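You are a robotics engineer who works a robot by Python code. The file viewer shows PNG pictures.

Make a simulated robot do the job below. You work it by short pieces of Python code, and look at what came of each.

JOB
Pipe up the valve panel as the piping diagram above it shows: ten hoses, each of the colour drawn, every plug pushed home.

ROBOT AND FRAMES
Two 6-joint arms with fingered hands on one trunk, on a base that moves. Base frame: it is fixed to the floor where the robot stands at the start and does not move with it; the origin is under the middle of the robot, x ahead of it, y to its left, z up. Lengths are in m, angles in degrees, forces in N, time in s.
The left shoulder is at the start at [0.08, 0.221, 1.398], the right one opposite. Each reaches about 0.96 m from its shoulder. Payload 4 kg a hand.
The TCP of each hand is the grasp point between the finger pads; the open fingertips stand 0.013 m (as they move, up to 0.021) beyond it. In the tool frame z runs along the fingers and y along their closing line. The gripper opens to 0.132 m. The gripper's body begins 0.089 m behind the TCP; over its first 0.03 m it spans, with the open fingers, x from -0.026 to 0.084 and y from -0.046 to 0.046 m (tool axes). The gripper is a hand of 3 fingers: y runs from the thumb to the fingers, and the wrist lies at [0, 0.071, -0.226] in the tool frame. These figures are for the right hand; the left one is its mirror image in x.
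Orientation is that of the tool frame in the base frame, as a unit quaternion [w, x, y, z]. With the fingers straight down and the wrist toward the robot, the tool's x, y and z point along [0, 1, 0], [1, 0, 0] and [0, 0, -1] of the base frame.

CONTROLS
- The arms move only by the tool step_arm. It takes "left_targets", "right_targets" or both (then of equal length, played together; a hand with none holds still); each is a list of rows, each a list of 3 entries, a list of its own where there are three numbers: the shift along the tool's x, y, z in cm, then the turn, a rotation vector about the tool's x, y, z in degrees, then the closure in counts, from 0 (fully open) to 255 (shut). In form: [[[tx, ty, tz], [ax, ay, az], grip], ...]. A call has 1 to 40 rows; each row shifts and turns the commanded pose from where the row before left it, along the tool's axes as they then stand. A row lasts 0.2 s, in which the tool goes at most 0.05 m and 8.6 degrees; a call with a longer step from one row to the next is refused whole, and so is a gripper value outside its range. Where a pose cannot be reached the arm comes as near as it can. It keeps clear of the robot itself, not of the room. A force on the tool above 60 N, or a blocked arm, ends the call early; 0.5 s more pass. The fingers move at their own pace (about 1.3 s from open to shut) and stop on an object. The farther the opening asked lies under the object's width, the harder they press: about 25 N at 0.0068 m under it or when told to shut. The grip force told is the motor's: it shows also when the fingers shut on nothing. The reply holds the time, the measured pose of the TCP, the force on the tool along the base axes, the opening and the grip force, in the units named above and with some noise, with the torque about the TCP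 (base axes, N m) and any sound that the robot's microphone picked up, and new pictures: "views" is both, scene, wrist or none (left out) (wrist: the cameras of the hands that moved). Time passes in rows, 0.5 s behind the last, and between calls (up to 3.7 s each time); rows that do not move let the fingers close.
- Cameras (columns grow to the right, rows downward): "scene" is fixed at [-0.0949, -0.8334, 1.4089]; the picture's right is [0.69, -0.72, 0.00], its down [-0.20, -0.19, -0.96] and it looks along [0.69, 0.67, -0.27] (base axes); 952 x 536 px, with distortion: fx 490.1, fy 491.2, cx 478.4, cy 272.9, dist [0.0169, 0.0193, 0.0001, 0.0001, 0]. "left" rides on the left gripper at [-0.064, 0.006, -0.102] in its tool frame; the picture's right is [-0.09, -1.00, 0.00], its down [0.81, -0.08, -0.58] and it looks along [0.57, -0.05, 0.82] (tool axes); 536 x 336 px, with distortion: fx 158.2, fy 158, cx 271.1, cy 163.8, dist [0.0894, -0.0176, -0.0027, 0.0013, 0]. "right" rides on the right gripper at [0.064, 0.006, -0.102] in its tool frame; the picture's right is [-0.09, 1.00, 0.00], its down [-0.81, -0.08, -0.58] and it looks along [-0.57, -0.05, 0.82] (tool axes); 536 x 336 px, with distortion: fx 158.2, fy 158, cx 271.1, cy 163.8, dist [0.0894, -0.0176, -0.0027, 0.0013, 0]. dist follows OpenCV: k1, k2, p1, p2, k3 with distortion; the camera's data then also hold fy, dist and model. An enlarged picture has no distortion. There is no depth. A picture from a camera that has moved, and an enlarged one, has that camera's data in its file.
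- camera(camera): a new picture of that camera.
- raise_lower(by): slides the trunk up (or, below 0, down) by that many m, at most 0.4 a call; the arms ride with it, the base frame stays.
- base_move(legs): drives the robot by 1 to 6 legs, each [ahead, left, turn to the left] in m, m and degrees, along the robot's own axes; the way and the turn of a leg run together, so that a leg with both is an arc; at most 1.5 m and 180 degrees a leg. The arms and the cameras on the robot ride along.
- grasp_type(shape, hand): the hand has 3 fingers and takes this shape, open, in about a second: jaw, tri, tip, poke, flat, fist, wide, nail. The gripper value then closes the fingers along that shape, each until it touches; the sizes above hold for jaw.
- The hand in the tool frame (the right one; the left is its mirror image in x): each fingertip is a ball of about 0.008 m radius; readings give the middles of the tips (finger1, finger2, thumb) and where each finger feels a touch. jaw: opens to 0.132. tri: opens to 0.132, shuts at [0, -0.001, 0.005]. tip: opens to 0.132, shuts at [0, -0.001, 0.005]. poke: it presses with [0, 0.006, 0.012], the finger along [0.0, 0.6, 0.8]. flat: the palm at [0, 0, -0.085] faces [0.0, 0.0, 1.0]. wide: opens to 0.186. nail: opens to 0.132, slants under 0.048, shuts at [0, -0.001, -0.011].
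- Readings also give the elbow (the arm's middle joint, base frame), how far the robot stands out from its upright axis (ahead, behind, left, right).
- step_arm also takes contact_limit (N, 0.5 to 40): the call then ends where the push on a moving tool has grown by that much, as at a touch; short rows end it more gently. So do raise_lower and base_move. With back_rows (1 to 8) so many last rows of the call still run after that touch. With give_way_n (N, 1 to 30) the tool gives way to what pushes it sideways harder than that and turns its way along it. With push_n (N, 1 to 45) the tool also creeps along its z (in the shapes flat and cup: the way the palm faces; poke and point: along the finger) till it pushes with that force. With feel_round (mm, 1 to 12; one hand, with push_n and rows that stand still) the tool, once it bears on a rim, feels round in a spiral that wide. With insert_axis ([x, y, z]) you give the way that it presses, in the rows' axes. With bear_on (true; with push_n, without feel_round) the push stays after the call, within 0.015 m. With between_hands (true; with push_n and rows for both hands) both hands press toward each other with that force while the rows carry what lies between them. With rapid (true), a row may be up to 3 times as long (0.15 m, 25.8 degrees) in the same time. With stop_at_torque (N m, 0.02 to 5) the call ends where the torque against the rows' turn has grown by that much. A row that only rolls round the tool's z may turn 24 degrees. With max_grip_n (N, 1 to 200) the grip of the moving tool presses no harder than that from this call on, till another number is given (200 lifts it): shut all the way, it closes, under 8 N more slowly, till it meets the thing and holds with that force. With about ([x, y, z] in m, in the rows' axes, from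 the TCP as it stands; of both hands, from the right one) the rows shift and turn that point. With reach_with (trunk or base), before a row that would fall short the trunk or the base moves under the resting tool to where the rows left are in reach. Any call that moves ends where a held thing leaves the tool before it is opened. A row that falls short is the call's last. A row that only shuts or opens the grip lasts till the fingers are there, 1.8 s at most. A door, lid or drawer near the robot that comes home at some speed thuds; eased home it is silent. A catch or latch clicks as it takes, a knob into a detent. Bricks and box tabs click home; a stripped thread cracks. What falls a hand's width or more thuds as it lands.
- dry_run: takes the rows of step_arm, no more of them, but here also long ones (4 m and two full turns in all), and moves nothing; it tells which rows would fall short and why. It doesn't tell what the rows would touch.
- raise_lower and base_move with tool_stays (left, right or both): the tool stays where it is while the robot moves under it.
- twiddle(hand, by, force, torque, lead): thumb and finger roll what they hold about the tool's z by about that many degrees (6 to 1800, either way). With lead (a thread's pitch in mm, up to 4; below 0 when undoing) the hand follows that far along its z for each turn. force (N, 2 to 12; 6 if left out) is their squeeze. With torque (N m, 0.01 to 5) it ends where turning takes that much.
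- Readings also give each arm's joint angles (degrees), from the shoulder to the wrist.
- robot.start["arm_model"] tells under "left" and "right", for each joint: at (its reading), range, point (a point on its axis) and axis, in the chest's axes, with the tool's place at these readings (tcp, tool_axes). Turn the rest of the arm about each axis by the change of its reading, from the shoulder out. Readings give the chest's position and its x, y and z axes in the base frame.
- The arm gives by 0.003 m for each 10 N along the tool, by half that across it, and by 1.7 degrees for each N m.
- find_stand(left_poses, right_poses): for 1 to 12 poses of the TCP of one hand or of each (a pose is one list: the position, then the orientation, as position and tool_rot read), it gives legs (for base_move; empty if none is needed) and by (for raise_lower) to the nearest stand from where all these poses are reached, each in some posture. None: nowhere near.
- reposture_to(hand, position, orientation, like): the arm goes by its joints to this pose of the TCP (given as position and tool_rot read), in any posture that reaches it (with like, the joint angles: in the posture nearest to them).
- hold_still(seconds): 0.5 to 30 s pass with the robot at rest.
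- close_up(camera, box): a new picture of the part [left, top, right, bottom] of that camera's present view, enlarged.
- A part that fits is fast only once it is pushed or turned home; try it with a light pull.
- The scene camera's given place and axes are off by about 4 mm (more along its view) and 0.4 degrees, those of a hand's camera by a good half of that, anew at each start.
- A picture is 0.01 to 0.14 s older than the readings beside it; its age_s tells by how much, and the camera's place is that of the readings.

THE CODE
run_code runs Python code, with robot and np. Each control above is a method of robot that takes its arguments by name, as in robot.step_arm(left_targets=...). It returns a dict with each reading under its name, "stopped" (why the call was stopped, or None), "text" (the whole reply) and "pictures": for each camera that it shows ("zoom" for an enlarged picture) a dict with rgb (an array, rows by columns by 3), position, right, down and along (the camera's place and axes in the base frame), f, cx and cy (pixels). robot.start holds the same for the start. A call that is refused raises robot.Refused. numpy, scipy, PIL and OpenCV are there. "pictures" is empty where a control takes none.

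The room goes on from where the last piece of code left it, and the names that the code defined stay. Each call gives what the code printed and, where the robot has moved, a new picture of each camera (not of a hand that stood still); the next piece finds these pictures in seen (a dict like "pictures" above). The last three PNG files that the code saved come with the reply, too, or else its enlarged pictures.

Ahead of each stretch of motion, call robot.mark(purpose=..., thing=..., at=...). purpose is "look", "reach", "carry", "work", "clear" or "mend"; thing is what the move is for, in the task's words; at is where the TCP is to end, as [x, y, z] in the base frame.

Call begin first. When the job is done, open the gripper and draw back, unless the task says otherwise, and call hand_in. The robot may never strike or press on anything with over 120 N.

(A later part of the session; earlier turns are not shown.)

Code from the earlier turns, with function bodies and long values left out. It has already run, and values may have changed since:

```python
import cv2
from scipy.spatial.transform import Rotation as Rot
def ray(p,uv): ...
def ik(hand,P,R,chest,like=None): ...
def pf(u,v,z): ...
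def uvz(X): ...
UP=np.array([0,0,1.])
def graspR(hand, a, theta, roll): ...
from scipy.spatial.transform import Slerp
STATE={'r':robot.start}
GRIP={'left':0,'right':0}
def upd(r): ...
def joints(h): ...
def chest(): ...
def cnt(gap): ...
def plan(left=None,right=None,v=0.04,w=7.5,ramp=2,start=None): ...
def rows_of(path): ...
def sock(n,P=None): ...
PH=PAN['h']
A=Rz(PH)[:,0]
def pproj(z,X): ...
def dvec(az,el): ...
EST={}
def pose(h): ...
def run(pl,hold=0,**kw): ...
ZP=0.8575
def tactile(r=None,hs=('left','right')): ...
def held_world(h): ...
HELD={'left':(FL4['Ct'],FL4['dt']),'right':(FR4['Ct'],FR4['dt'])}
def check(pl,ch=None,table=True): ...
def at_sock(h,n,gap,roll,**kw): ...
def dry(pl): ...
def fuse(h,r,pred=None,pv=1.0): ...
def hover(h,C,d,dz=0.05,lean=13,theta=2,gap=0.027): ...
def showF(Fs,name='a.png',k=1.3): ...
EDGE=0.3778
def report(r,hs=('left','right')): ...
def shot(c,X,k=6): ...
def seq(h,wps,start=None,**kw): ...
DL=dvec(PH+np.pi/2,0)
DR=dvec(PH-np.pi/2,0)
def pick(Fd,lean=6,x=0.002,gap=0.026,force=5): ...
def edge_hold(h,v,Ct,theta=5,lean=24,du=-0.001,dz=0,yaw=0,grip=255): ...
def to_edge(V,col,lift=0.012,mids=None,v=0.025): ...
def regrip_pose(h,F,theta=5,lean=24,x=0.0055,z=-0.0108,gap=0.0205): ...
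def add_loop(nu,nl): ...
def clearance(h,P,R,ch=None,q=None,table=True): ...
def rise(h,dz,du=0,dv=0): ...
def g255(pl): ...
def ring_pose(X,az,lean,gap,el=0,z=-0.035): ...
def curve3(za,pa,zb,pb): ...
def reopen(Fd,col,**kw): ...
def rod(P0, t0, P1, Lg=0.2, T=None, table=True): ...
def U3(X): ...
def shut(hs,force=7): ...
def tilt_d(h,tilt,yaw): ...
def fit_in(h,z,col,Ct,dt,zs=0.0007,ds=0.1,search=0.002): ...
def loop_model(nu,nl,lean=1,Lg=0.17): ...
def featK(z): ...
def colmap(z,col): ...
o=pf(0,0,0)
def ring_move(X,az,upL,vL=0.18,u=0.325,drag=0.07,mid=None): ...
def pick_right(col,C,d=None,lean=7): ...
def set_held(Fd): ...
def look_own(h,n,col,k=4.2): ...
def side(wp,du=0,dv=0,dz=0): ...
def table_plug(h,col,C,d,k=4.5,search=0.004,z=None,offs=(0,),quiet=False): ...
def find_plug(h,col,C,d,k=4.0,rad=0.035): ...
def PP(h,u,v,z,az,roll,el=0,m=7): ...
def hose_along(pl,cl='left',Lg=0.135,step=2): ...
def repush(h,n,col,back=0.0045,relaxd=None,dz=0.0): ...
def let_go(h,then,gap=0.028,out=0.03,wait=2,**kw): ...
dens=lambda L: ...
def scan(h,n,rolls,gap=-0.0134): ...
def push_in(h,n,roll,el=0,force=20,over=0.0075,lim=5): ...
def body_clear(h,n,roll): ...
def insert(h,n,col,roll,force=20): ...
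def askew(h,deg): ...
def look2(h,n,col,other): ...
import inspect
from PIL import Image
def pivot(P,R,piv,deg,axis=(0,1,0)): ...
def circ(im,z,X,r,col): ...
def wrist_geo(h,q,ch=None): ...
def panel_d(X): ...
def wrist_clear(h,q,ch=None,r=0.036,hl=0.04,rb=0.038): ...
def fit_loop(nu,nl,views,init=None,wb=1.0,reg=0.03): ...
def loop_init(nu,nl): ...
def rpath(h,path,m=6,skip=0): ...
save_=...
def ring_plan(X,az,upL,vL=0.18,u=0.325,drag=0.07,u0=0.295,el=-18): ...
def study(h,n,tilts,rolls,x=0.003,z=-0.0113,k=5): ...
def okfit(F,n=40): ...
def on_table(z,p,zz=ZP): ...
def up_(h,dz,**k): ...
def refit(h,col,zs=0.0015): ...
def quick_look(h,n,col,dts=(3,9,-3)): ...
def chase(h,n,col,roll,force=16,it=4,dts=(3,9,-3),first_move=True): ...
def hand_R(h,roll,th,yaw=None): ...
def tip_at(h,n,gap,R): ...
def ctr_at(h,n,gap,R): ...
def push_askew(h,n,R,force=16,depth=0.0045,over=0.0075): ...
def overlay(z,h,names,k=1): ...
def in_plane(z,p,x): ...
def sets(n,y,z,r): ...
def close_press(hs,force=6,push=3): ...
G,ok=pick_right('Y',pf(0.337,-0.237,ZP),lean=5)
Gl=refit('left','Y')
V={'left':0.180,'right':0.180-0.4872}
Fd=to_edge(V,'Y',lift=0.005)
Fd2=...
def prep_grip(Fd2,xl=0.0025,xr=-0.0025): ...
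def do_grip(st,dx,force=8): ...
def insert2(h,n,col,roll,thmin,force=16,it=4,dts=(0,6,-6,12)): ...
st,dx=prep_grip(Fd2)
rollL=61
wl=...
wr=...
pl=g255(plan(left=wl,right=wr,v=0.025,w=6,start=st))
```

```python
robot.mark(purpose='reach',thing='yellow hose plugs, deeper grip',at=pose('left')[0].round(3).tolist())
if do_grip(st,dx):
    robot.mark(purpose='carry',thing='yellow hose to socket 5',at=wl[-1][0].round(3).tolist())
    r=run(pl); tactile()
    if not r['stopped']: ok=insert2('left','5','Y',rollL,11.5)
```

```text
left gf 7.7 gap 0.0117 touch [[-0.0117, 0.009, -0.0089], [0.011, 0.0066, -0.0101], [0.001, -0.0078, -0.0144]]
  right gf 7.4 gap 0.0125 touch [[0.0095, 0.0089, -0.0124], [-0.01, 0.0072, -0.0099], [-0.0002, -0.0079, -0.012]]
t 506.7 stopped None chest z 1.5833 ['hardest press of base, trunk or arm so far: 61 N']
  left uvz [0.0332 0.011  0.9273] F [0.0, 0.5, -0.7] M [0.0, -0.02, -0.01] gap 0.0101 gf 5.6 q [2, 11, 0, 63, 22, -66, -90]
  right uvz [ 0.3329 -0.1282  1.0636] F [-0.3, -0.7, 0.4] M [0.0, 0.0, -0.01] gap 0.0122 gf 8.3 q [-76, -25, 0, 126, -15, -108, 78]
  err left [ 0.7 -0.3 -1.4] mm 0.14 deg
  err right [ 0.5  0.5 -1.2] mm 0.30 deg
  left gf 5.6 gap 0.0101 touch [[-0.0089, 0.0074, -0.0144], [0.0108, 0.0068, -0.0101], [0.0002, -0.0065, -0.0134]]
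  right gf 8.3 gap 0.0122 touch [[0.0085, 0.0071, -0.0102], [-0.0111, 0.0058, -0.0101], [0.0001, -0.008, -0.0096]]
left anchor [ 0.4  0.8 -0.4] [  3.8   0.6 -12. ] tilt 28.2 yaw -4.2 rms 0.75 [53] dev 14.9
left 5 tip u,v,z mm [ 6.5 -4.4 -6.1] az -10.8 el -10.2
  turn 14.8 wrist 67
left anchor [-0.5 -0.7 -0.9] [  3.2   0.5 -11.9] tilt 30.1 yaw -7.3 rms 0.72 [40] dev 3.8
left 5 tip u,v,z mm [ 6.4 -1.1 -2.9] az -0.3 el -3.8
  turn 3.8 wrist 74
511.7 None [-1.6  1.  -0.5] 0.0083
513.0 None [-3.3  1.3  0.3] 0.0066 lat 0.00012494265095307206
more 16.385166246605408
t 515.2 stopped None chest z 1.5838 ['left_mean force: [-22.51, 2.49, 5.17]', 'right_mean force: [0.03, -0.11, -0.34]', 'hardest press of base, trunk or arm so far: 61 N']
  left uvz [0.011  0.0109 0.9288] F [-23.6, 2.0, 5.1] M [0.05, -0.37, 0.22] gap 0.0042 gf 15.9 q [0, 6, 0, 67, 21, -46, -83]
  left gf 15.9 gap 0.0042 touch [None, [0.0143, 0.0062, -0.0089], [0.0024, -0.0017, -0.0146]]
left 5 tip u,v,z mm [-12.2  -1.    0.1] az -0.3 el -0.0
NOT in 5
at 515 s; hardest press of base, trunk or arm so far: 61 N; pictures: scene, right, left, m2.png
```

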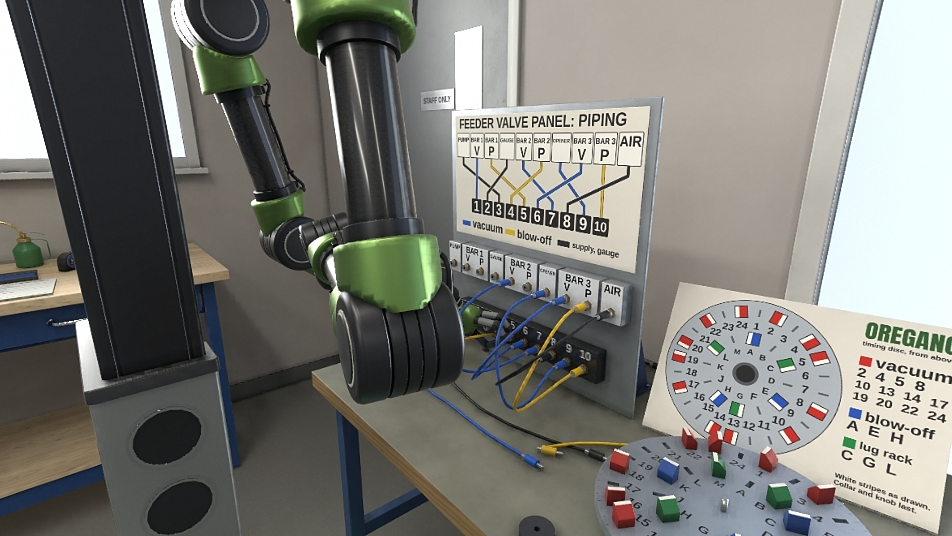

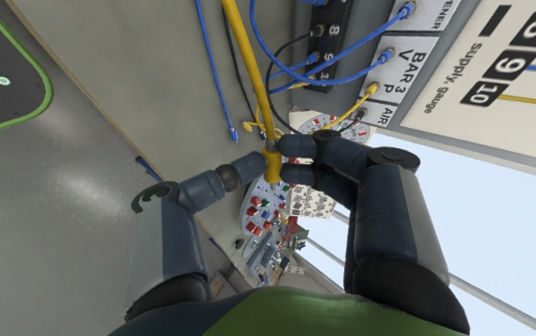

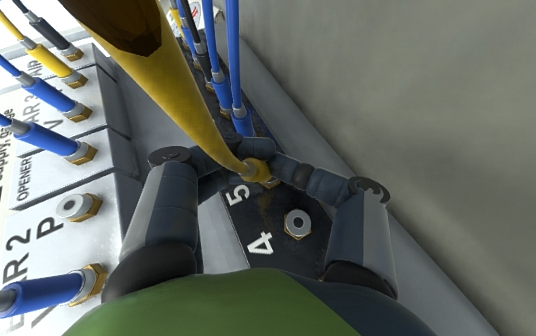

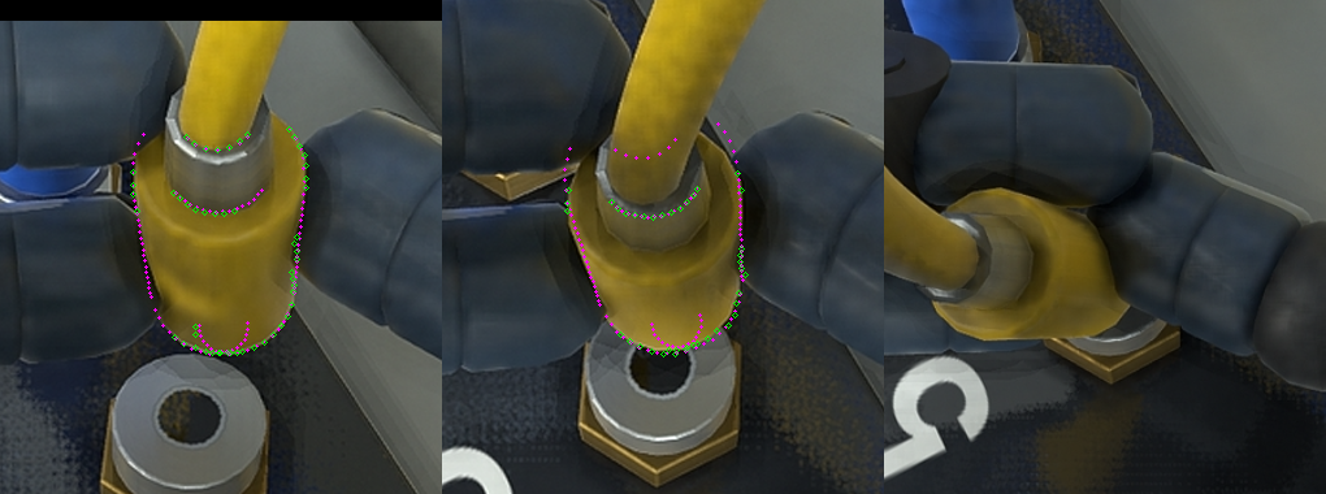

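```python
h='left'; z1=shot(h,sock('5')-A*0.013,3.2); z2=shot('scene',sock('5')-A*0.02,12); z3=shot('right',sock('5')-A*0.03,3)
save_(z1,'m1.png',2); save_(z2,'m2.png',1); save_(z3,'m3.png',2); print(STATE['r']['left_fingertips'])
```

```text
[[-0.0108, 0.0043, -0.014], [0.0122, 0.0109, -0.0135], [0.0002, -0.0057, -0.0152]]
at 515 s; hardest press of base, trunk or arm so far: 61 N; pictures: m1.png, m2.png, m3.png
```

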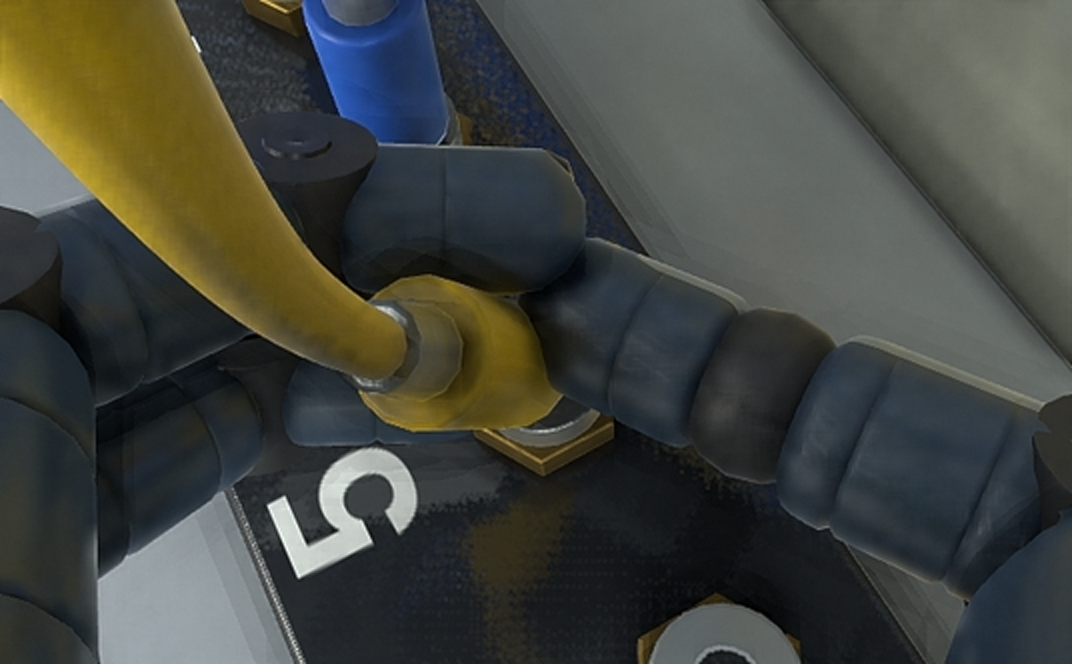

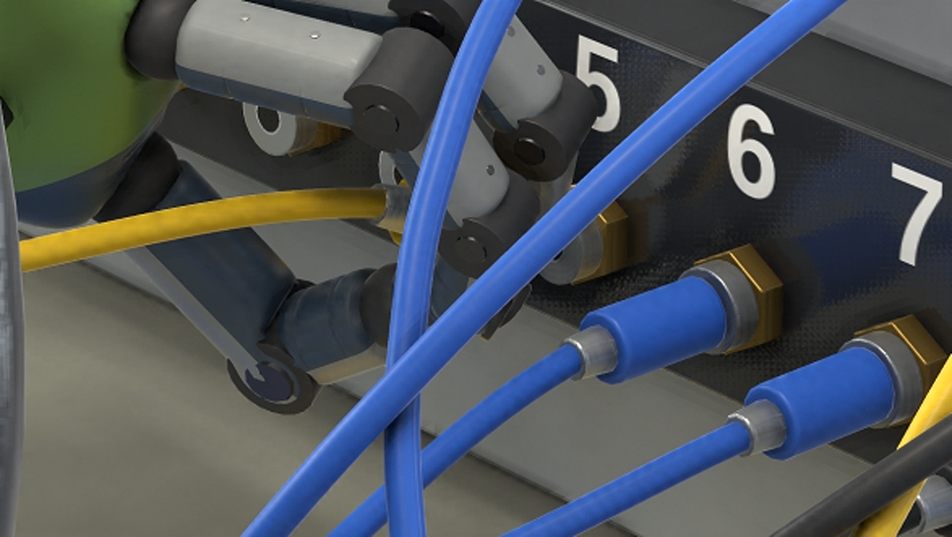

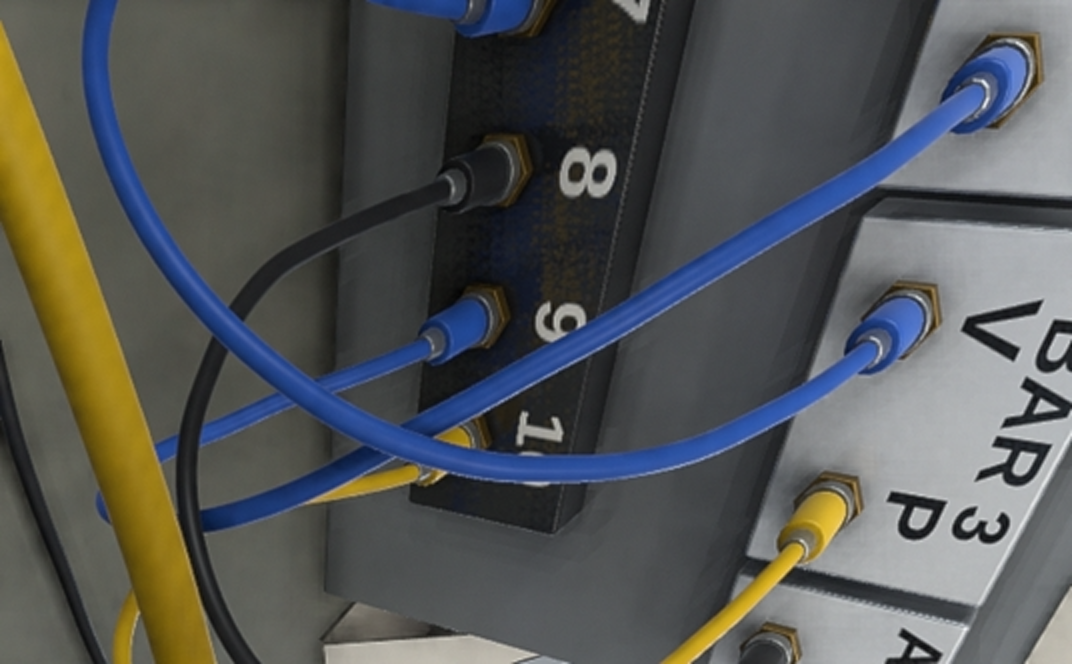

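```python
def tri(za,pa,zb,pb):
    o1,v1=ray(za,np.array(pa,float)); o2,v2=ray(zb,np.array(pb,float)); s=np.linalg.lstsq(np.c_[v1,-v2],o2-o1,rcond=None)[0]; a,b=o1+v1*s[0],o2+v2*s[1]; return (a+b)/2,np.linalg.norm(a-b),a
T_,err,Ta=tri(z1,(385/2,343/2),z2,(384,205)); P,R=pose(h); print(uvz(T_),err,(R.T@(T_-P)*1000).round(1),'dist to mouth',np.linalg.norm(T_-sock('5')))
d0=sock('5')+A*0.001-Ta; d0/=np.linalg.norm(d0); C0=Ta+d0*0.021; print(R.T@d0,(R.T@(C0-P)*1000).round(1))
G=fit_in(h,z1,'Y',R.T@(C0-P),R.T@d0,zs=0.002,ds=0.15,search=0.0015); print(G['Ct']*1000,G['dt'],G['tilt'],G['yaw'],G['rms'],G['n'])
im=cv2.resize(z1['rgb'],None,fx=2,fy=2,interpolation=cv2.INTER_CUBIC); im2=z2['rgb'].copy()
def draw_plug(im,z,C,d,k,col):
    a=np.cross(d,UP); a/=np.linalg.norm(a); b=np.cross(d,a); t=np.linspace(0,6.28,40)
    for s,r_ in((-0.021,0.0045),(-0.013,0.0075),(0.013,0.0075),(0.0234,0.003)):
        for p in pproj(z,C+d*s+r_*(np.outer(np.cos(t),a)+np.outer(np.sin(t),b)))*k: cv2.circle(im,(int(p[0]),int(p[1])),1,col,-1)
draw_plug(im,z1,C0,d0,2,(255,0,0)); draw_plug(im2,z2,C0,d0,1,(255,0,0)); draw_plug(im,z1,G['C'],G['d'],2,(0,255,0)); draw_plug(im2,z2,G['C'],G['d'],1,(0,255,0)); Image.fromarray(im).save('m1.png'); Image.fromarray(im2).save('m2.png')
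print('tip',(uvz(G['C']+G['d']*0.0264)-uvz(sock('5')))*1000,'angle',np.degrees(np.arccos(G['d']@A)),np.degrees(np.arccos(d0@A)))
```

```text
[0.0397 0.0277 0.9514] 0.0008402344368176731 [-10.5  14.3 -36.1] dist to mouth 0.043393922840643556
[ 0.6187 -0.3634  0.6965] [  2.2   6.4 -21.2]
[ -1.7794   6.7559 -25.1818] [ 0.5844 -0.3575  0.7285] 46.76194307769853 -20.944131209212642 0.520825058459767 [35]
tip [ 1.8895 -0.0544 -1.2547] angle 24.69917821092262 22.62707996698896
at 515 s; hardest press of base, trunk or arm so far: 61 N; pictures: m1.png, m2.png
```

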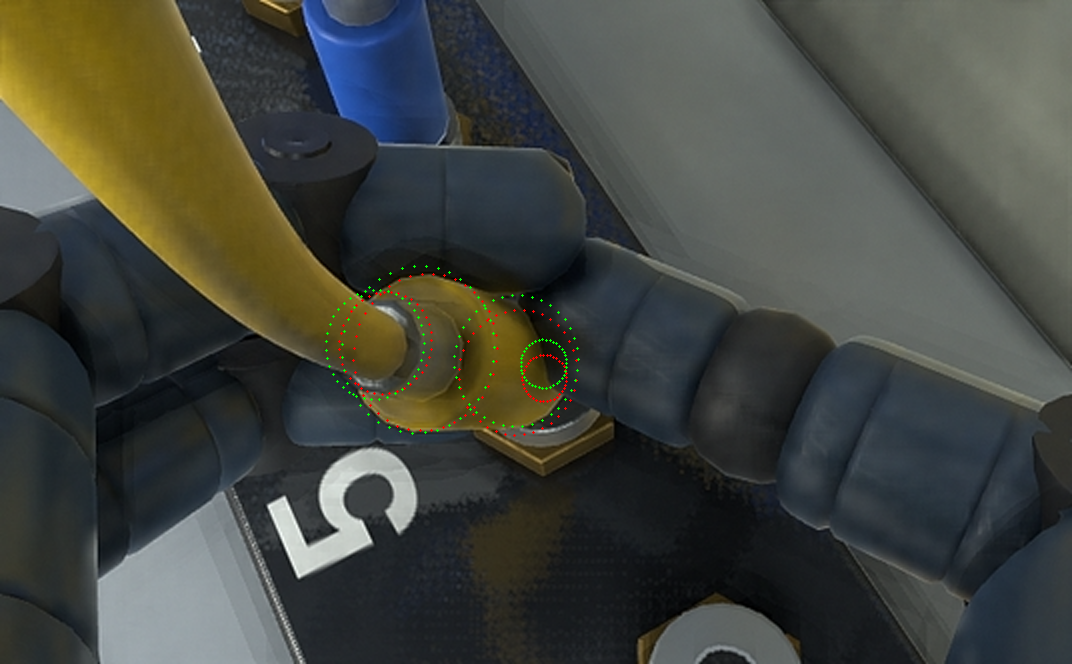

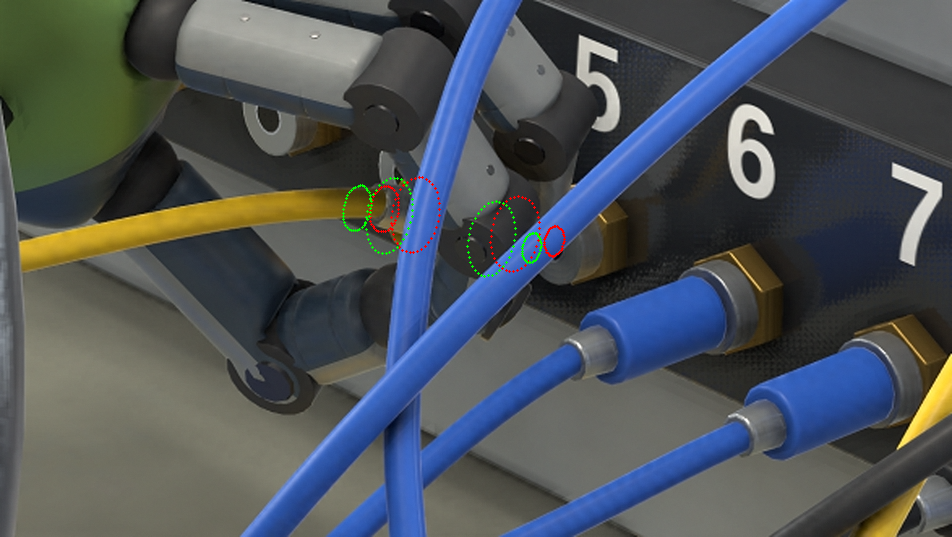

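```python
Gr=refit('right','Y',zs=0.0006); showF([Gr],'m2.png')
P,R=pose('left'); HELD['left']=(R.T@(C0-P),R.T@d0); Cl_=HELD['left'][0]
def Lw(u,v,z,az,th,roll): R_=graspR('left',dvec(PH+np.radians(az),0),th,roll); return (pf(u,v,z)-R_@Cl_,R_,255)
b=23*0.00056
wl=[(P-d0*0.012,R,255),Lw(0.10,0.075,0.945,14,32,56),Lw(0.19,0.13,0.93,42,30,42),Lw(0.28,0.16,0.905,72,27,26),Lw(0.33,0.170,0.884,88,25,15)]
eR=edge_hold('right',V['right'],HELD['right'][0],theta=max(3,Gr['tilt']),dz=0.0005,yaw=1)
wr=[side(pose('right')+(255,),du=0.002,dv=-0.002),PP('right',0.35,-0.15,1.05,-97,42,33),PP('right',0.36,-0.215,1.0,-96,36,26),PP('right',0.368,-0.28,0.92,-92,27,14),(eR[0]+[0,0,0.012],eR[1],255)]
pl=g255(plan(left=wl,right=wr,v=0.025,w=6.5)); pl['left']=[(P+A*b,R,255)]+pl['left']+[pl['left'][-1]]*2; pl['right']=[pl['right'][0]]+pl['right']+[(eR[0]+[0,0,0.004],eR[1],255),eR]; check(pl); print(dry(pl),uvz(wl[-1][0]))
for i in range(0,len(pl['left']),3):
    a=pl['left'][i]; c=pl['right'][i]; print(i,'%.3f'%np.linalg.norm(a[0]+a[1]@Cl_-c[0]-c[1]@HELD['right'][0]),clearance('left',*a[:2])[:2])
```

```text
right [-3.6  0.2 -9.4] tilt 2.3 yaw -3.5 rms 0.46 [47]
left rows 22 min margin 11 at 20 jump 9 end q [ -18.  -20.    0.   93.  -11. -104.   29.] clear [(-4.2, 's5', 'ftip', 0), (0.5, 'lowblock', 'ftip', 0), (11.6, 'table', 'ttip', 20), (12.5, 's4', 'tdj', 0)]
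right rows 22 min margin 7 at 3 jump 11 end q [ -0. -33.   0. 101.  -2. -84.   3.] clear [(5.8, 'table', 'ttip', 22), (74.1, 'disc', 'fk', 20), (120.0, 'loopB3P', 'rk', 15), (125.4, 'loopAIR', 'rk', 14)]
hands apart 0.172
True [0.3307 0.177  0.8628]
0 0.388 [(-4.2, 's5', 'ftip'), (0.5, 'lowblock', 'ftip')]
3 0.364 [(23.0, 's5', 'ftip'), (25.4, 'loopB3V', 'rtip')]
6 0.355 [(40.7, 'table', 'tk'), (62.6, 'loopB2V', 'rk')]
9 0.373 [(41.7, 'table', 'tk'), (81.0, 'loopB2V', 'rk')]
12 0.405 [(39.5, 'table', 'tk'), (99.1, 'loopB2V', 'rk')]
15 0.438 [(34.5, 'table', 'ttip'), (122.7, 'loopB2V', 'cam')]
18 0.470 [(18.1, 'table', 'ttip'), (109.1, 'loopB2V', 'wrist')]
21 0.480 [(11.6, 'table', 'ttip'), (104.2, 'loopB2V', 'wrist')]
at 515 s; hardest press of base, trunk or arm so far: 61 N; pictures: scene, m2.png
```

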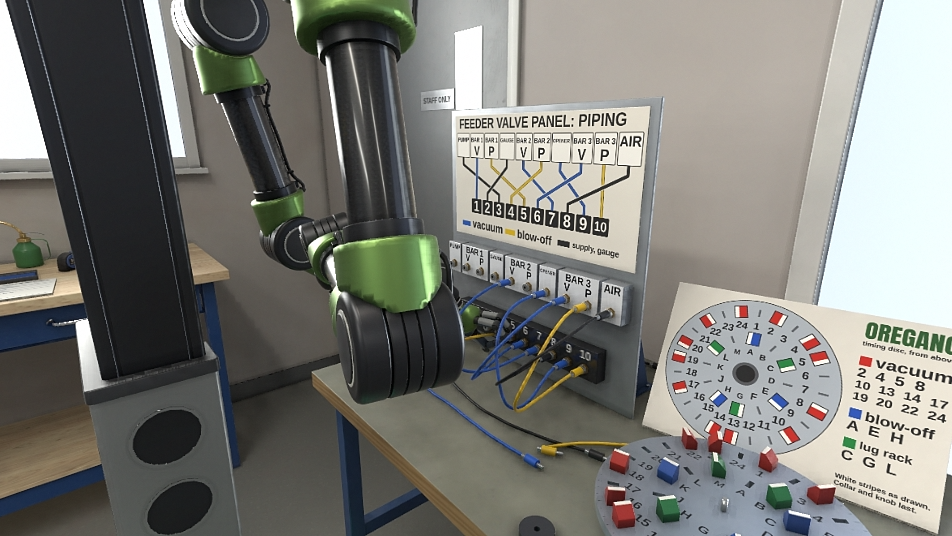

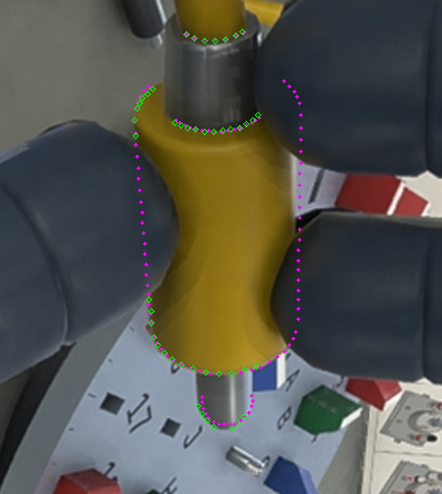

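```python
wl[-1]=Lw(0.33,0.164,0.878,88,25,15); wl[-2]=Lw(0.28,0.155,0.903,72,27,26)
pl=g255(plan(left=wl,right=wr,v=0.025,w=6.5)); pl['left']=[(P+A*b,R,255)]+pl['left']+[pl['left'][-1]]*2; pl['right']=[pl['right'][0]]+pl['right']+[(eR[0]+[0,0,0.004],eR[1],255),eR]
if dry(pl):
    robot.mark(purpose='mend',thing='yellow hose back to the front strip for a new grip',at=wl[-1][0].round(3).tolist())
    r=run(pl,max_grip_n=8); tactile(); z=shot('left',pose('left')[0],2.5); save_(z,'m2.png',1)
```

```text
t 520.4 stopped None chest z 1.5827 ['hardest press of base, trunk or arm so far: 61 N']
  left uvz [0.3332 0.1696 0.8589] F [-0.3, 0.1, -0.4] M [0.02, 0.0, -0.02] gap 0.0028 gf 6.8 q [-21, -21, 0, 92, -10, -103, 31]
  right uvz [ 0.3743 -0.3044  0.8508] F [-0.9, -0.3, 0.4] M [0.02, 0.02, -0.05] gap 0.0083 gf 8.0 q [0, -35, 0, 102, -2, -83, 4]
  err left [-2.6 -1.1  2.1] mm 0.18 deg
  err right [-1.3 -0.2  1.6] mm 0.51 deg
  left gf 6.8 gap 0.0028 touch [None, [0.011, 0.0084, -0.0111], [0.0029, -0.0046, -0.0119]]
  right gf 8.0 gap 0.0083 touch [[0.0065, 0.0066, -0.0065], [-0.0097, 0.0051, -0.0077], [0.0002, -0.0061, -0.009]]
at 521 s; hardest press of base, trunk or arm so far: 61 N; pictures: scene, right, left, m2.png
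```

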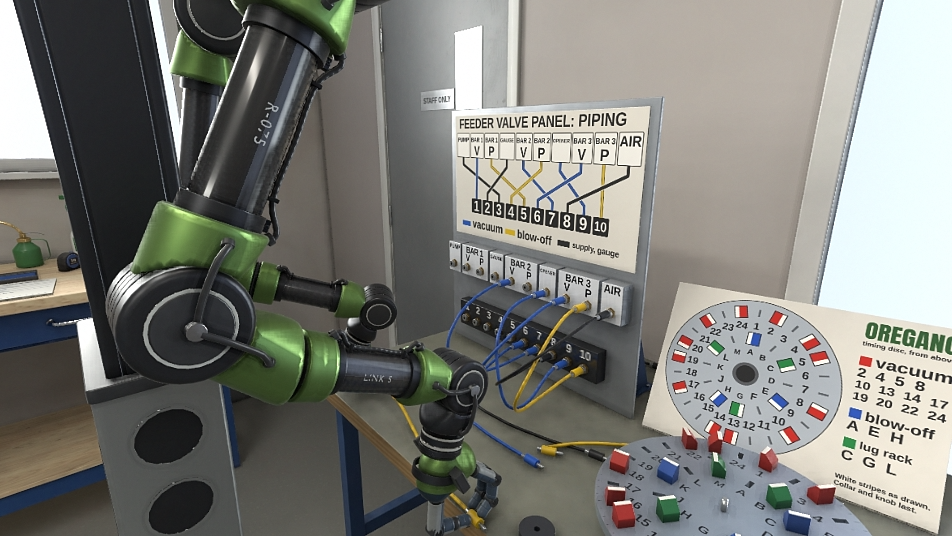

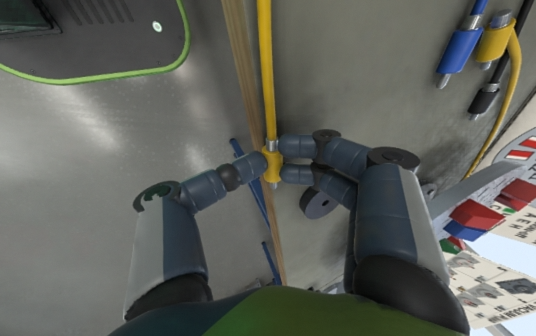

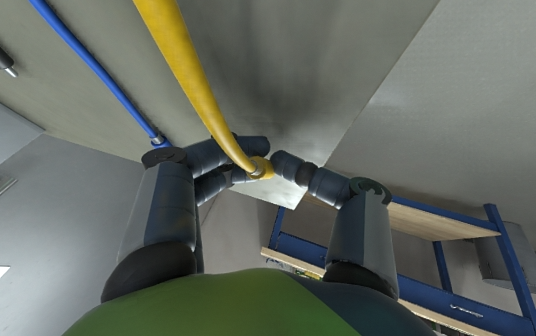

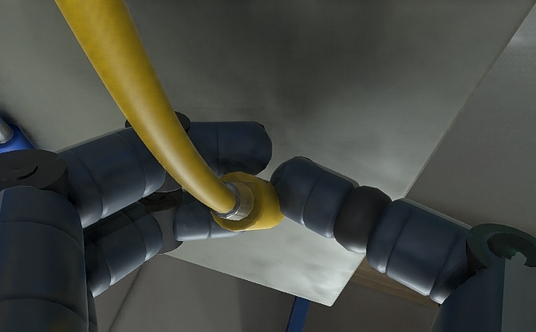

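```python
h='left'; P,R=pose(h); g=cnt(0.045)
path=[(P,R,255),(P+pf(-0.003,0,0)-o,R,cnt(0.025)),(P+pf(-0.006,0,0)-o,R,g),(P+pf(-0.006,0,0.002)-o,R,g)]
hv=hover('left',pf(0.328,0.176,ZP),DL,dz=0.024,lean=9,gap=0.036); GRIP[h]=g; path+=seq(h,[(P+pf(-0.005,0.002,0.014)-o,Slerp([0,1],Rot.from_matrix([R,hv[1]]))(0.4).as_matrix(),g),hv],start=path[-1][:2],v=0.012,ramp=1)[1:]; GRIP[h]=255
pl={h:path}; check(pl)
if dry(pl):
    robot.mark(purpose='mend',thing='yellow hose, left plug set down',at=hv[0].round(3).tolist())
    run(pl); Fl=find_plug('left','Y',pf(0.33,0.176,ZP),DL); Gr=table_plug('right','Y',held_world('right')[0],DR,search=0.004); showF([Fl,Gr],'m2.png')
```

```text
left rows 8 min margin 5 at 8 jump 9 end q [   3.  -21.    0.  100.   -3. -110.   -3.] clear [(7.7, 'table', 'ttip', 0), (95.5, 'loopB2V', 'wrist', 2), (176.3, 'loopB3V', 'wrist', 2), (185.0, 'loopOPEN', 'wrist', 2)]
hands apart 0.257
t 522.7 stopped None chest z 1.5827 ['hardest press of base, trunk or arm so far: 61 N']
  left uvz [0.3269 0.1723 0.8809] F [0.1, 0.3, 0.5] M [0.0, 0.02, -0.03] gap 0.036 gf 0.1 q [4, -21, 0, 100, -4, -109, -4]
  err left [ 1.1  0.2 -0.6] mm 0.40 deg
left table plug [0.3283 0.1732 0.8574] az 94.1 moved [-0.2 -3.  -0.1] tool [ 0.2 -5.1 23. ] [84] rms 0.57
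right table plug [ 0.3771 -0.309   0.8575] az -94.6 moved [ 0.9 -1.7 -2.3] tool [-5.   0.3 -6.8] [54] rms 0.58
at 523 s; hardest press of base, trunk or arm so far: 61 N; pictures: scene, left, m2.png
```

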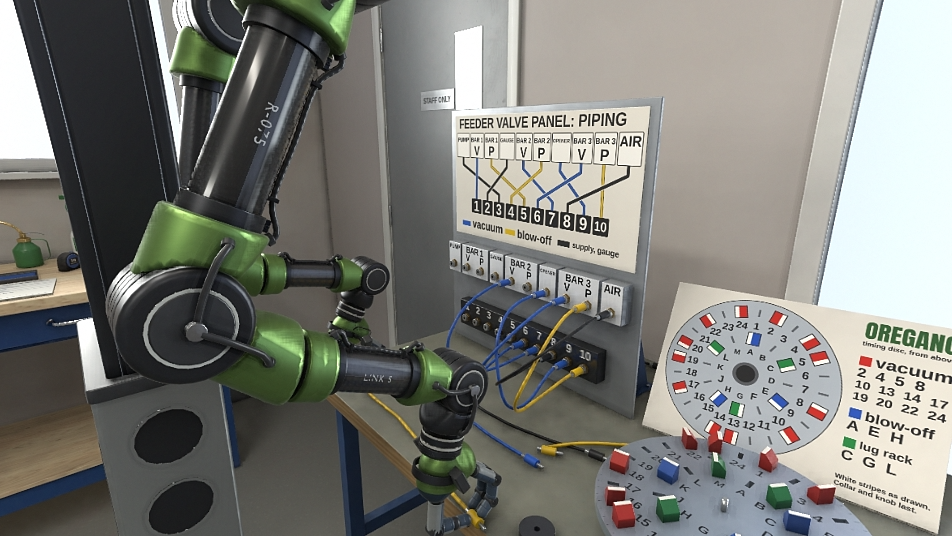

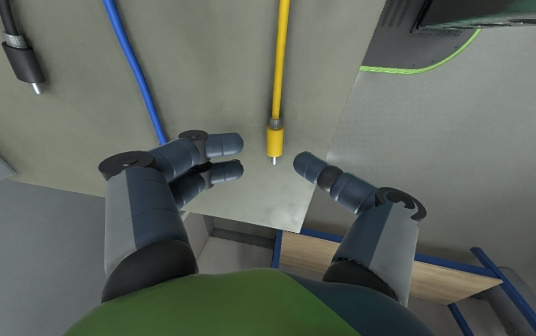

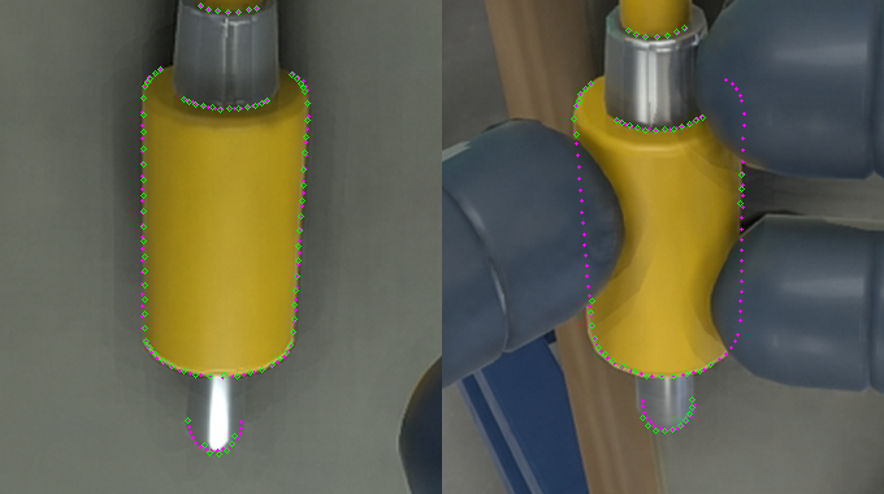

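```python
robot.mark(purpose='mend',thing='yellow hose, left plug taken again',at=Fl['C'].round(3).tolist())
ok=pick({'left':Fl},lean=6,gap=0.024); print(ok); Fd=Fd2=None
if ok:
    HELD['left']=(np.array([0.002,0,-0.007]),HELD['left'][1])
    Fd=to_edge({'left':0.1775},'Y',lift=0.004)
    if Fd:
        Fd['right']=table_plug('right','Y',Gr['C'],Gr['d'],search=0.003); showF(list(Fd.values()),'m2.png')
        for ln in(24,27,30):
            pl={h:[pose(h)+(255,),regrip_pose(h,Fd[h],theta=6,lean=ln,x=0.0024,z=-0.0118)] for h in Fd}; print(ln,dry(pl))
```

```text
left rows 4 min margin 5 at 0 jump 3 end q [   4.  -17.    0.   91.   -1. -108.    1.] clear [(3.0, 'table', 'ttip', 4), (143.5, 'loopB2V', 'wrist', 4), (200.4, 'loopB3V', 'cam', 4), (220.2, 'pB2V', 'wrist', 4)]
hands apart 0.307
t 524.1 stopped None chest z 1.5828 ['hardest press of base, trunk or arm so far: 61 N']
  left uvz [0.3271 0.1718 0.8503] F [0.6, -0.1, 0.6] M [0.0, 0.01, -0.03] gap 0.024 gf 0.1 q [4, -18, 0, 91, -2, -108, 1]
  err left [ 0.1  0.2 -0.3] mm 0.22 deg
t 526.3 stopped None chest z 1.5828 ['left_mean force: [0.54, 1.08, 2.46]', 'right_mean force: [-0.29, 0.09, 0.15]', 'hardest press of base, trunk or arm so far: 61 N']
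  left uvz [0.3268 0.1719 0.8499] F [1.0, 0.8, 3.5] M [-0.01, 0.0, -0.02] gap 0.0106 gf 5.3 q [4, -18, 0, 91, -2, -108, 1]
  left gf 5.3 gap 0.0106 touch [[-0.0109, 0.0057, -0.0101], [0.011, 0.0057, -0.009], [-0.0001, -0.0071, -0.011]]
True
left rows 5 min margin 7 at 0 jump 7 end q [  6. -34.   0. 102.  -4. -83.  -3.] clear [(2.3, 'table', 'ttip', 0), (143.5, 'loopB2V', 'wrist', 0), (200.1, 'loopB3V', 'cam', 0), (219.8, 'pB2V', 'wrist', 0)]
hands apart 0.300
t 527.7 stopped None chest z 1.583 ['hardest press of base, trunk or arm so far: 61 N']
  left uvz [0.3736 0.1756 0.8522] F [0.4, 1.5, 5.3] M [-0.03, 0.02, -0.01] gap 0.0093 gf 4.6 q [7, -35, 0, 102, -4, -83, -3]
  err left [ 0.2 -0.3  0.7] mm 0.10 deg
  left gf 4.6 gap 0.0093 touch [[-0.011, 0.0051, -0.0087], [0.0119, 0.0047, -0.0081], [0.0002, -0.0076, -0.0098]]
left table plug [0.3767 0.1768 0.8574] az 91.4 moved [ 0.  -0.7 -0.1] tool [ 1.6 -0.7 -5.9] [50] rms 0.73
right table plug [ 0.3772 -0.3092  0.8575] az -94.7 moved [-0.2 -0.1  0. ] tool [-5.2  0.3 -6.7] [54] rms 0.51
24 True
27 True
30 True
at 528 s; hardest press of base, trunk or arm so far: 61 N; pictures: scene, left, m2.png
```

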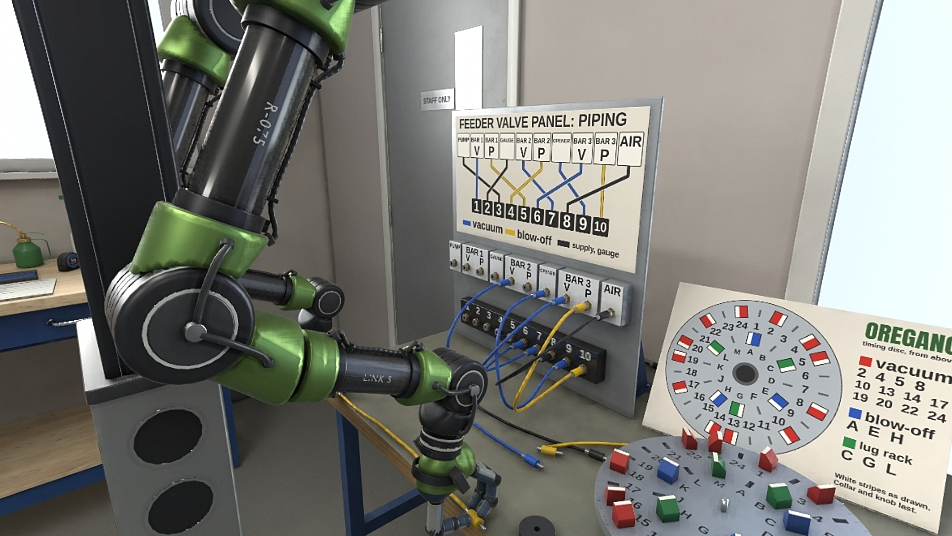

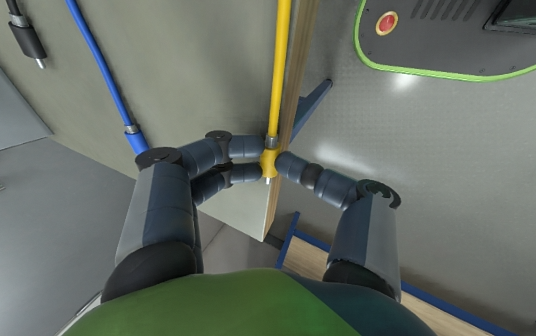

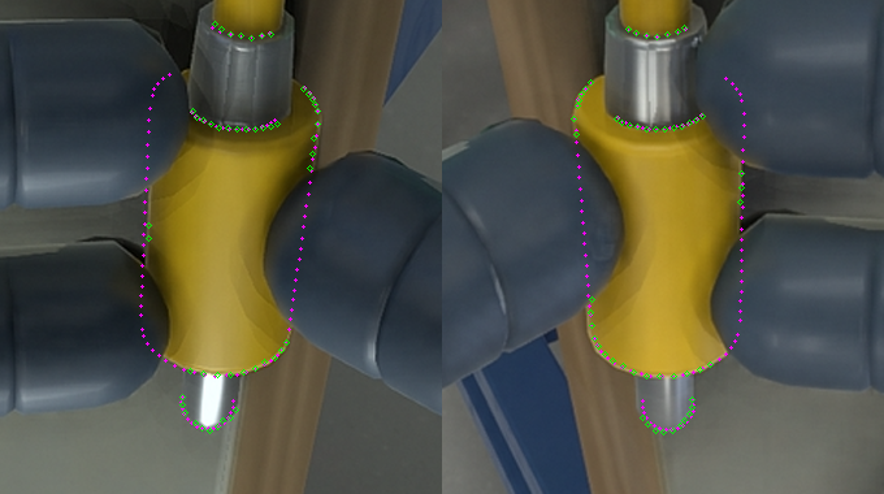

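```python
Fd['right']['d']=dvec(PH+np.radians(-92),0)
Fd2=reopen(Fd,'Y',x=0.0023,theta={'left':6,'right':6},z=-0.0118,lean=26); showF(list(Fd2.values()),'m2.png')
if all(okfit(F) for F in Fd2.values()):
    st,dx=prep_grip(Fd2,0.0023,-0.0023); print(HELD,dx); rollL=61; RL=hand_R('left',rollL,11.5)
    wl=[side(rise('left',0.025),dv=-0.004),PP('left',0.355,0.165,0.945,84,27,17),PP('left',0.29,0.155,0.98,64,36,23),PP('left',0.19,0.13,0.975,38,48,16),PP('left',0.10,0.075,0.949,15,58,6),tip_at('left','5',0.02,RL),tip_at('left','5',0.008,RL)]
    wr=[side(rise('right',0.025),dv=0.004),PP('right',0.368,-0.278,0.945,-90,27,17),PP('right',0.365,-0.245,0.99,-95,33,26),PP('right',0.36,-0.19,1.03,-97,38,32),PP('right',0.355,-0.145,1.06,-97,42,35),PP('right',0.345,-0.127,1.07,-97,43,36),PP('right',0.34,-0.124,1.072,-97,43,36)]
    pl=g255(plan(left=wl,right=wr,v=0.025,w=6,start=st)); check(pl,table=False); print(dry(pl))
```

```text
t 529.9 stopped None chest z 1.5828 ['hardest press of base, trunk or arm so far: 61 N']
  left uvz [0.3719 0.1759 0.8463] F [0.5, 0.1, 0.1] M [-0.03, 0.02, -0.02] gap 0.0203 gf 0.0 q [1, -35, 0, 100, -4, -80, 5]
  right uvz [ 0.3707 -0.3086  0.8466] F [-0.3, -1.1, 0.0] M [-0.01, 0.0, 0.01] gap 0.0204 gf 0.1 q [-3, -35, 0, 101, -3, -80, 9]
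  err left [-0.7  0.1 -0.2] mm 0.31 deg
  err right [ 0.4 -0.3 -0. ] mm 0.45 deg
left table plug [0.3773 0.1773 0.8574] az 93.3 moved [-1.1  0.6 -0.1] tool [  2.8   0.1 -12.1] [84] rms 0.69
right table plug [ 0.3758 -0.3091  0.8573] az -95.4 moved [ 0.4 -0.  -0.1] tool [ -1.9   0.3 -11.7] [88] rms 0.70
{'left': (array([ 0.0023,  0.0003, -0.012 ]), array([ 0.9949, -0.0087,  0.1006])), 'right': (array([-0.0023,  0.0003, -0.0117]), array([-0.997 , -0.0087,  0.077 ]))} {'left': np.float64(0.00048323418952386744), 'right': np.float64(0.0004120450191235942)}
left rows 25 min margin 17 at 5 jump 11 end q [  2.  14.   0.  60.  22. -67. -91.] clear [(17.1, 's5', 'ftip', 25), (22.0, 'loopB3V', 'rtip', 25), (22.2, 'p6', 'ftip', 25), (26.0, 'sB1V', 'wrist', 25)]
right rows 25 min margin 7 at 12 jump 11 end q [ -75.  -25.    0.  126.  -15. -108.   75.] clear [(71.7, 'disc', 'fk', 0), (121.6, 'loopB3P', 'rk', 5), (128.0, 'loopAIR', 'rk', 7), (157.4, 'loopB3V', 'rdj', 16)]
hands apart 0.132
True
at 530 s; hardest press of base, trunk or arm so far: 61 N; pictures: scene, right, left, m2.png
```

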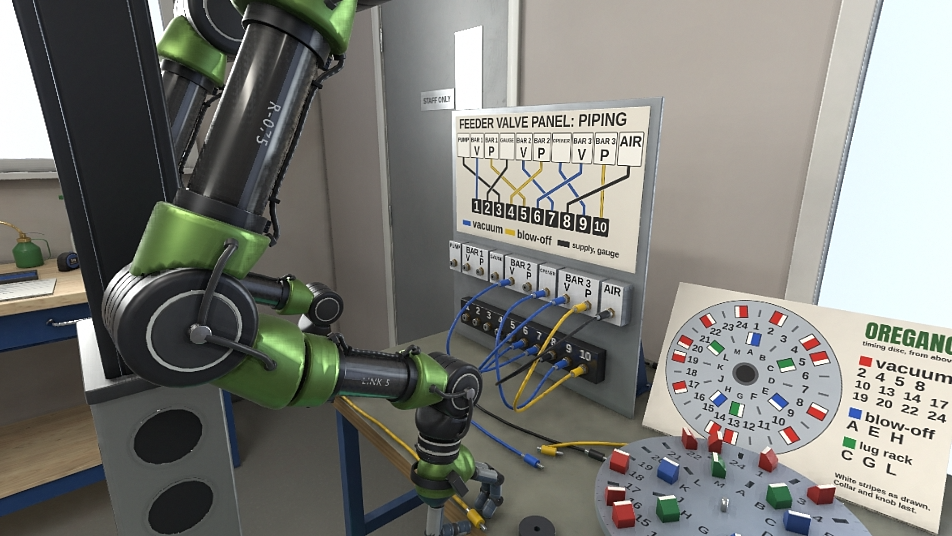

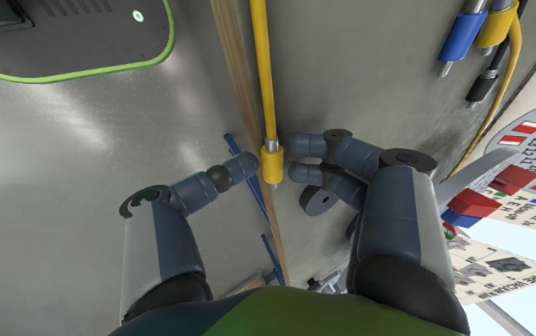

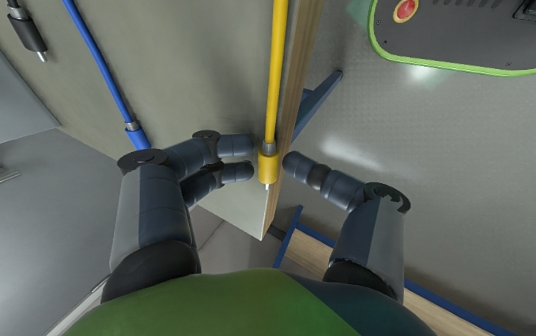

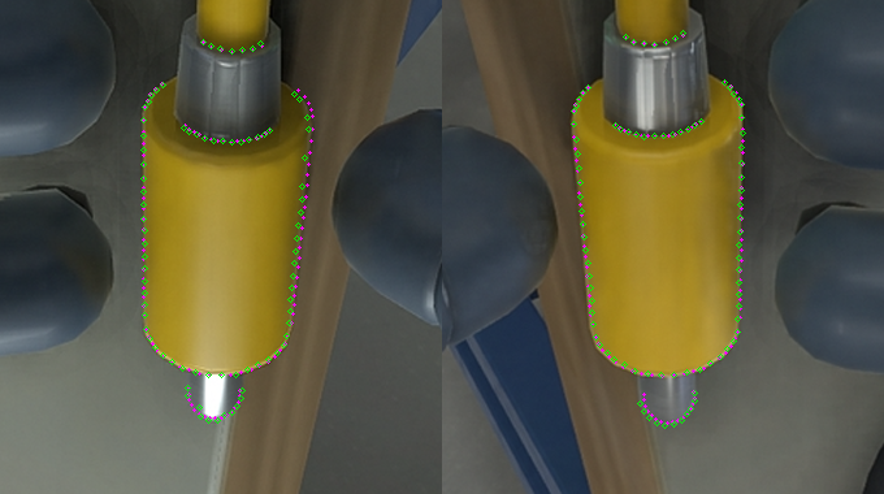

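```python
src=inspect.getsource(quick_look).replace("F['n'][0]>=38 and F['rms']<0.75","F['n'][0]>=48 and F['rms']<0.85"); exec(src)
src=inspect.getsource(push_askew).replace("if not r['stopped'] and np.linalg.norm(f)<12:","if not r['stopped'] and np.linalg.norm(f)<12 and r[h+'_finger_gap']>0.0072:"); exec(src); PA_SRC=src
robot.mark(purpose='reach',thing='yellow hose plugs, deeper grip',at=pose('left')[0].round(3).tolist())
if do_grip(st,dx):
    robot.mark(purpose='carry',thing='yellow hose to socket 5',at=wl[-1][0].round(3).tolist())
    r=run(pl); tactile()
    if not r['stopped']: ok=insert2('left','5','Y',rollL,11.5,dts=(0,7,-7,14))
```

```text
left gf 8.3 gap 0.012 touch [[-0.0099, 0.0082, -0.0142], [0.0109, 0.0067, -0.0123], [0.0012, -0.007, -0.0142]]
  right gf 8.0 gap 0.0125 touch [[0.0115, 0.0087, -0.0122], [-0.0105, 0.0067, -0.0101], [0.0006, -0.0069, -0.0133]]
t 537.1 stopped None chest z 1.5841 ['hardest press of base, trunk or arm so far: 61 N']
  left uvz [0.0321 0.0089 0.9248] F [-0.6, 0.9, -0.4] M [-0.03, -0.01, 0.01] gap 0.0101 gf 7.4 q [2, 13, 0, 61, 22, -67, -91]
  right uvz [ 0.3314 -0.1289  1.0636] F [-0.3, 0.2, -0.1] M [0.02, -0.01, -0.01] gap 0.0124 gf 7.9 q [-76, -26, 0, 126, -15, -108, 76]
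  err left [ 2.  -0.5 -2.7] mm 0.56 deg
  err right [ 1.3 -0.  -0.4] mm 0.35 deg
  left gf 7.4 gap 0.0101 touch [[-0.0097, 0.007, -0.0142], [0.0109, 0.006, -0.0132], [0.0011, -0.0075, -0.0143]]
  right gf 7.9 gap 0.0124 touch [[0.0104, 0.0065, -0.0105], [-0.0111, 0.0062, -0.0121], [0.0005, -0.0078, -0.013]]
left anchor [1.  1.2 0.3] [  2.9  -0.2 -12. ] tilt 18.3 yaw -1.0 rms 0.04 [3] dev 12.6
left 5 tip u,v,z mm [ 5.   1.1 -2.7] az 5.1 el 2.3
NOT in 5
at 540 s; hardest press of base, trunk or arm so far: 61 N; pictures: scene, right, left, m2.png
```

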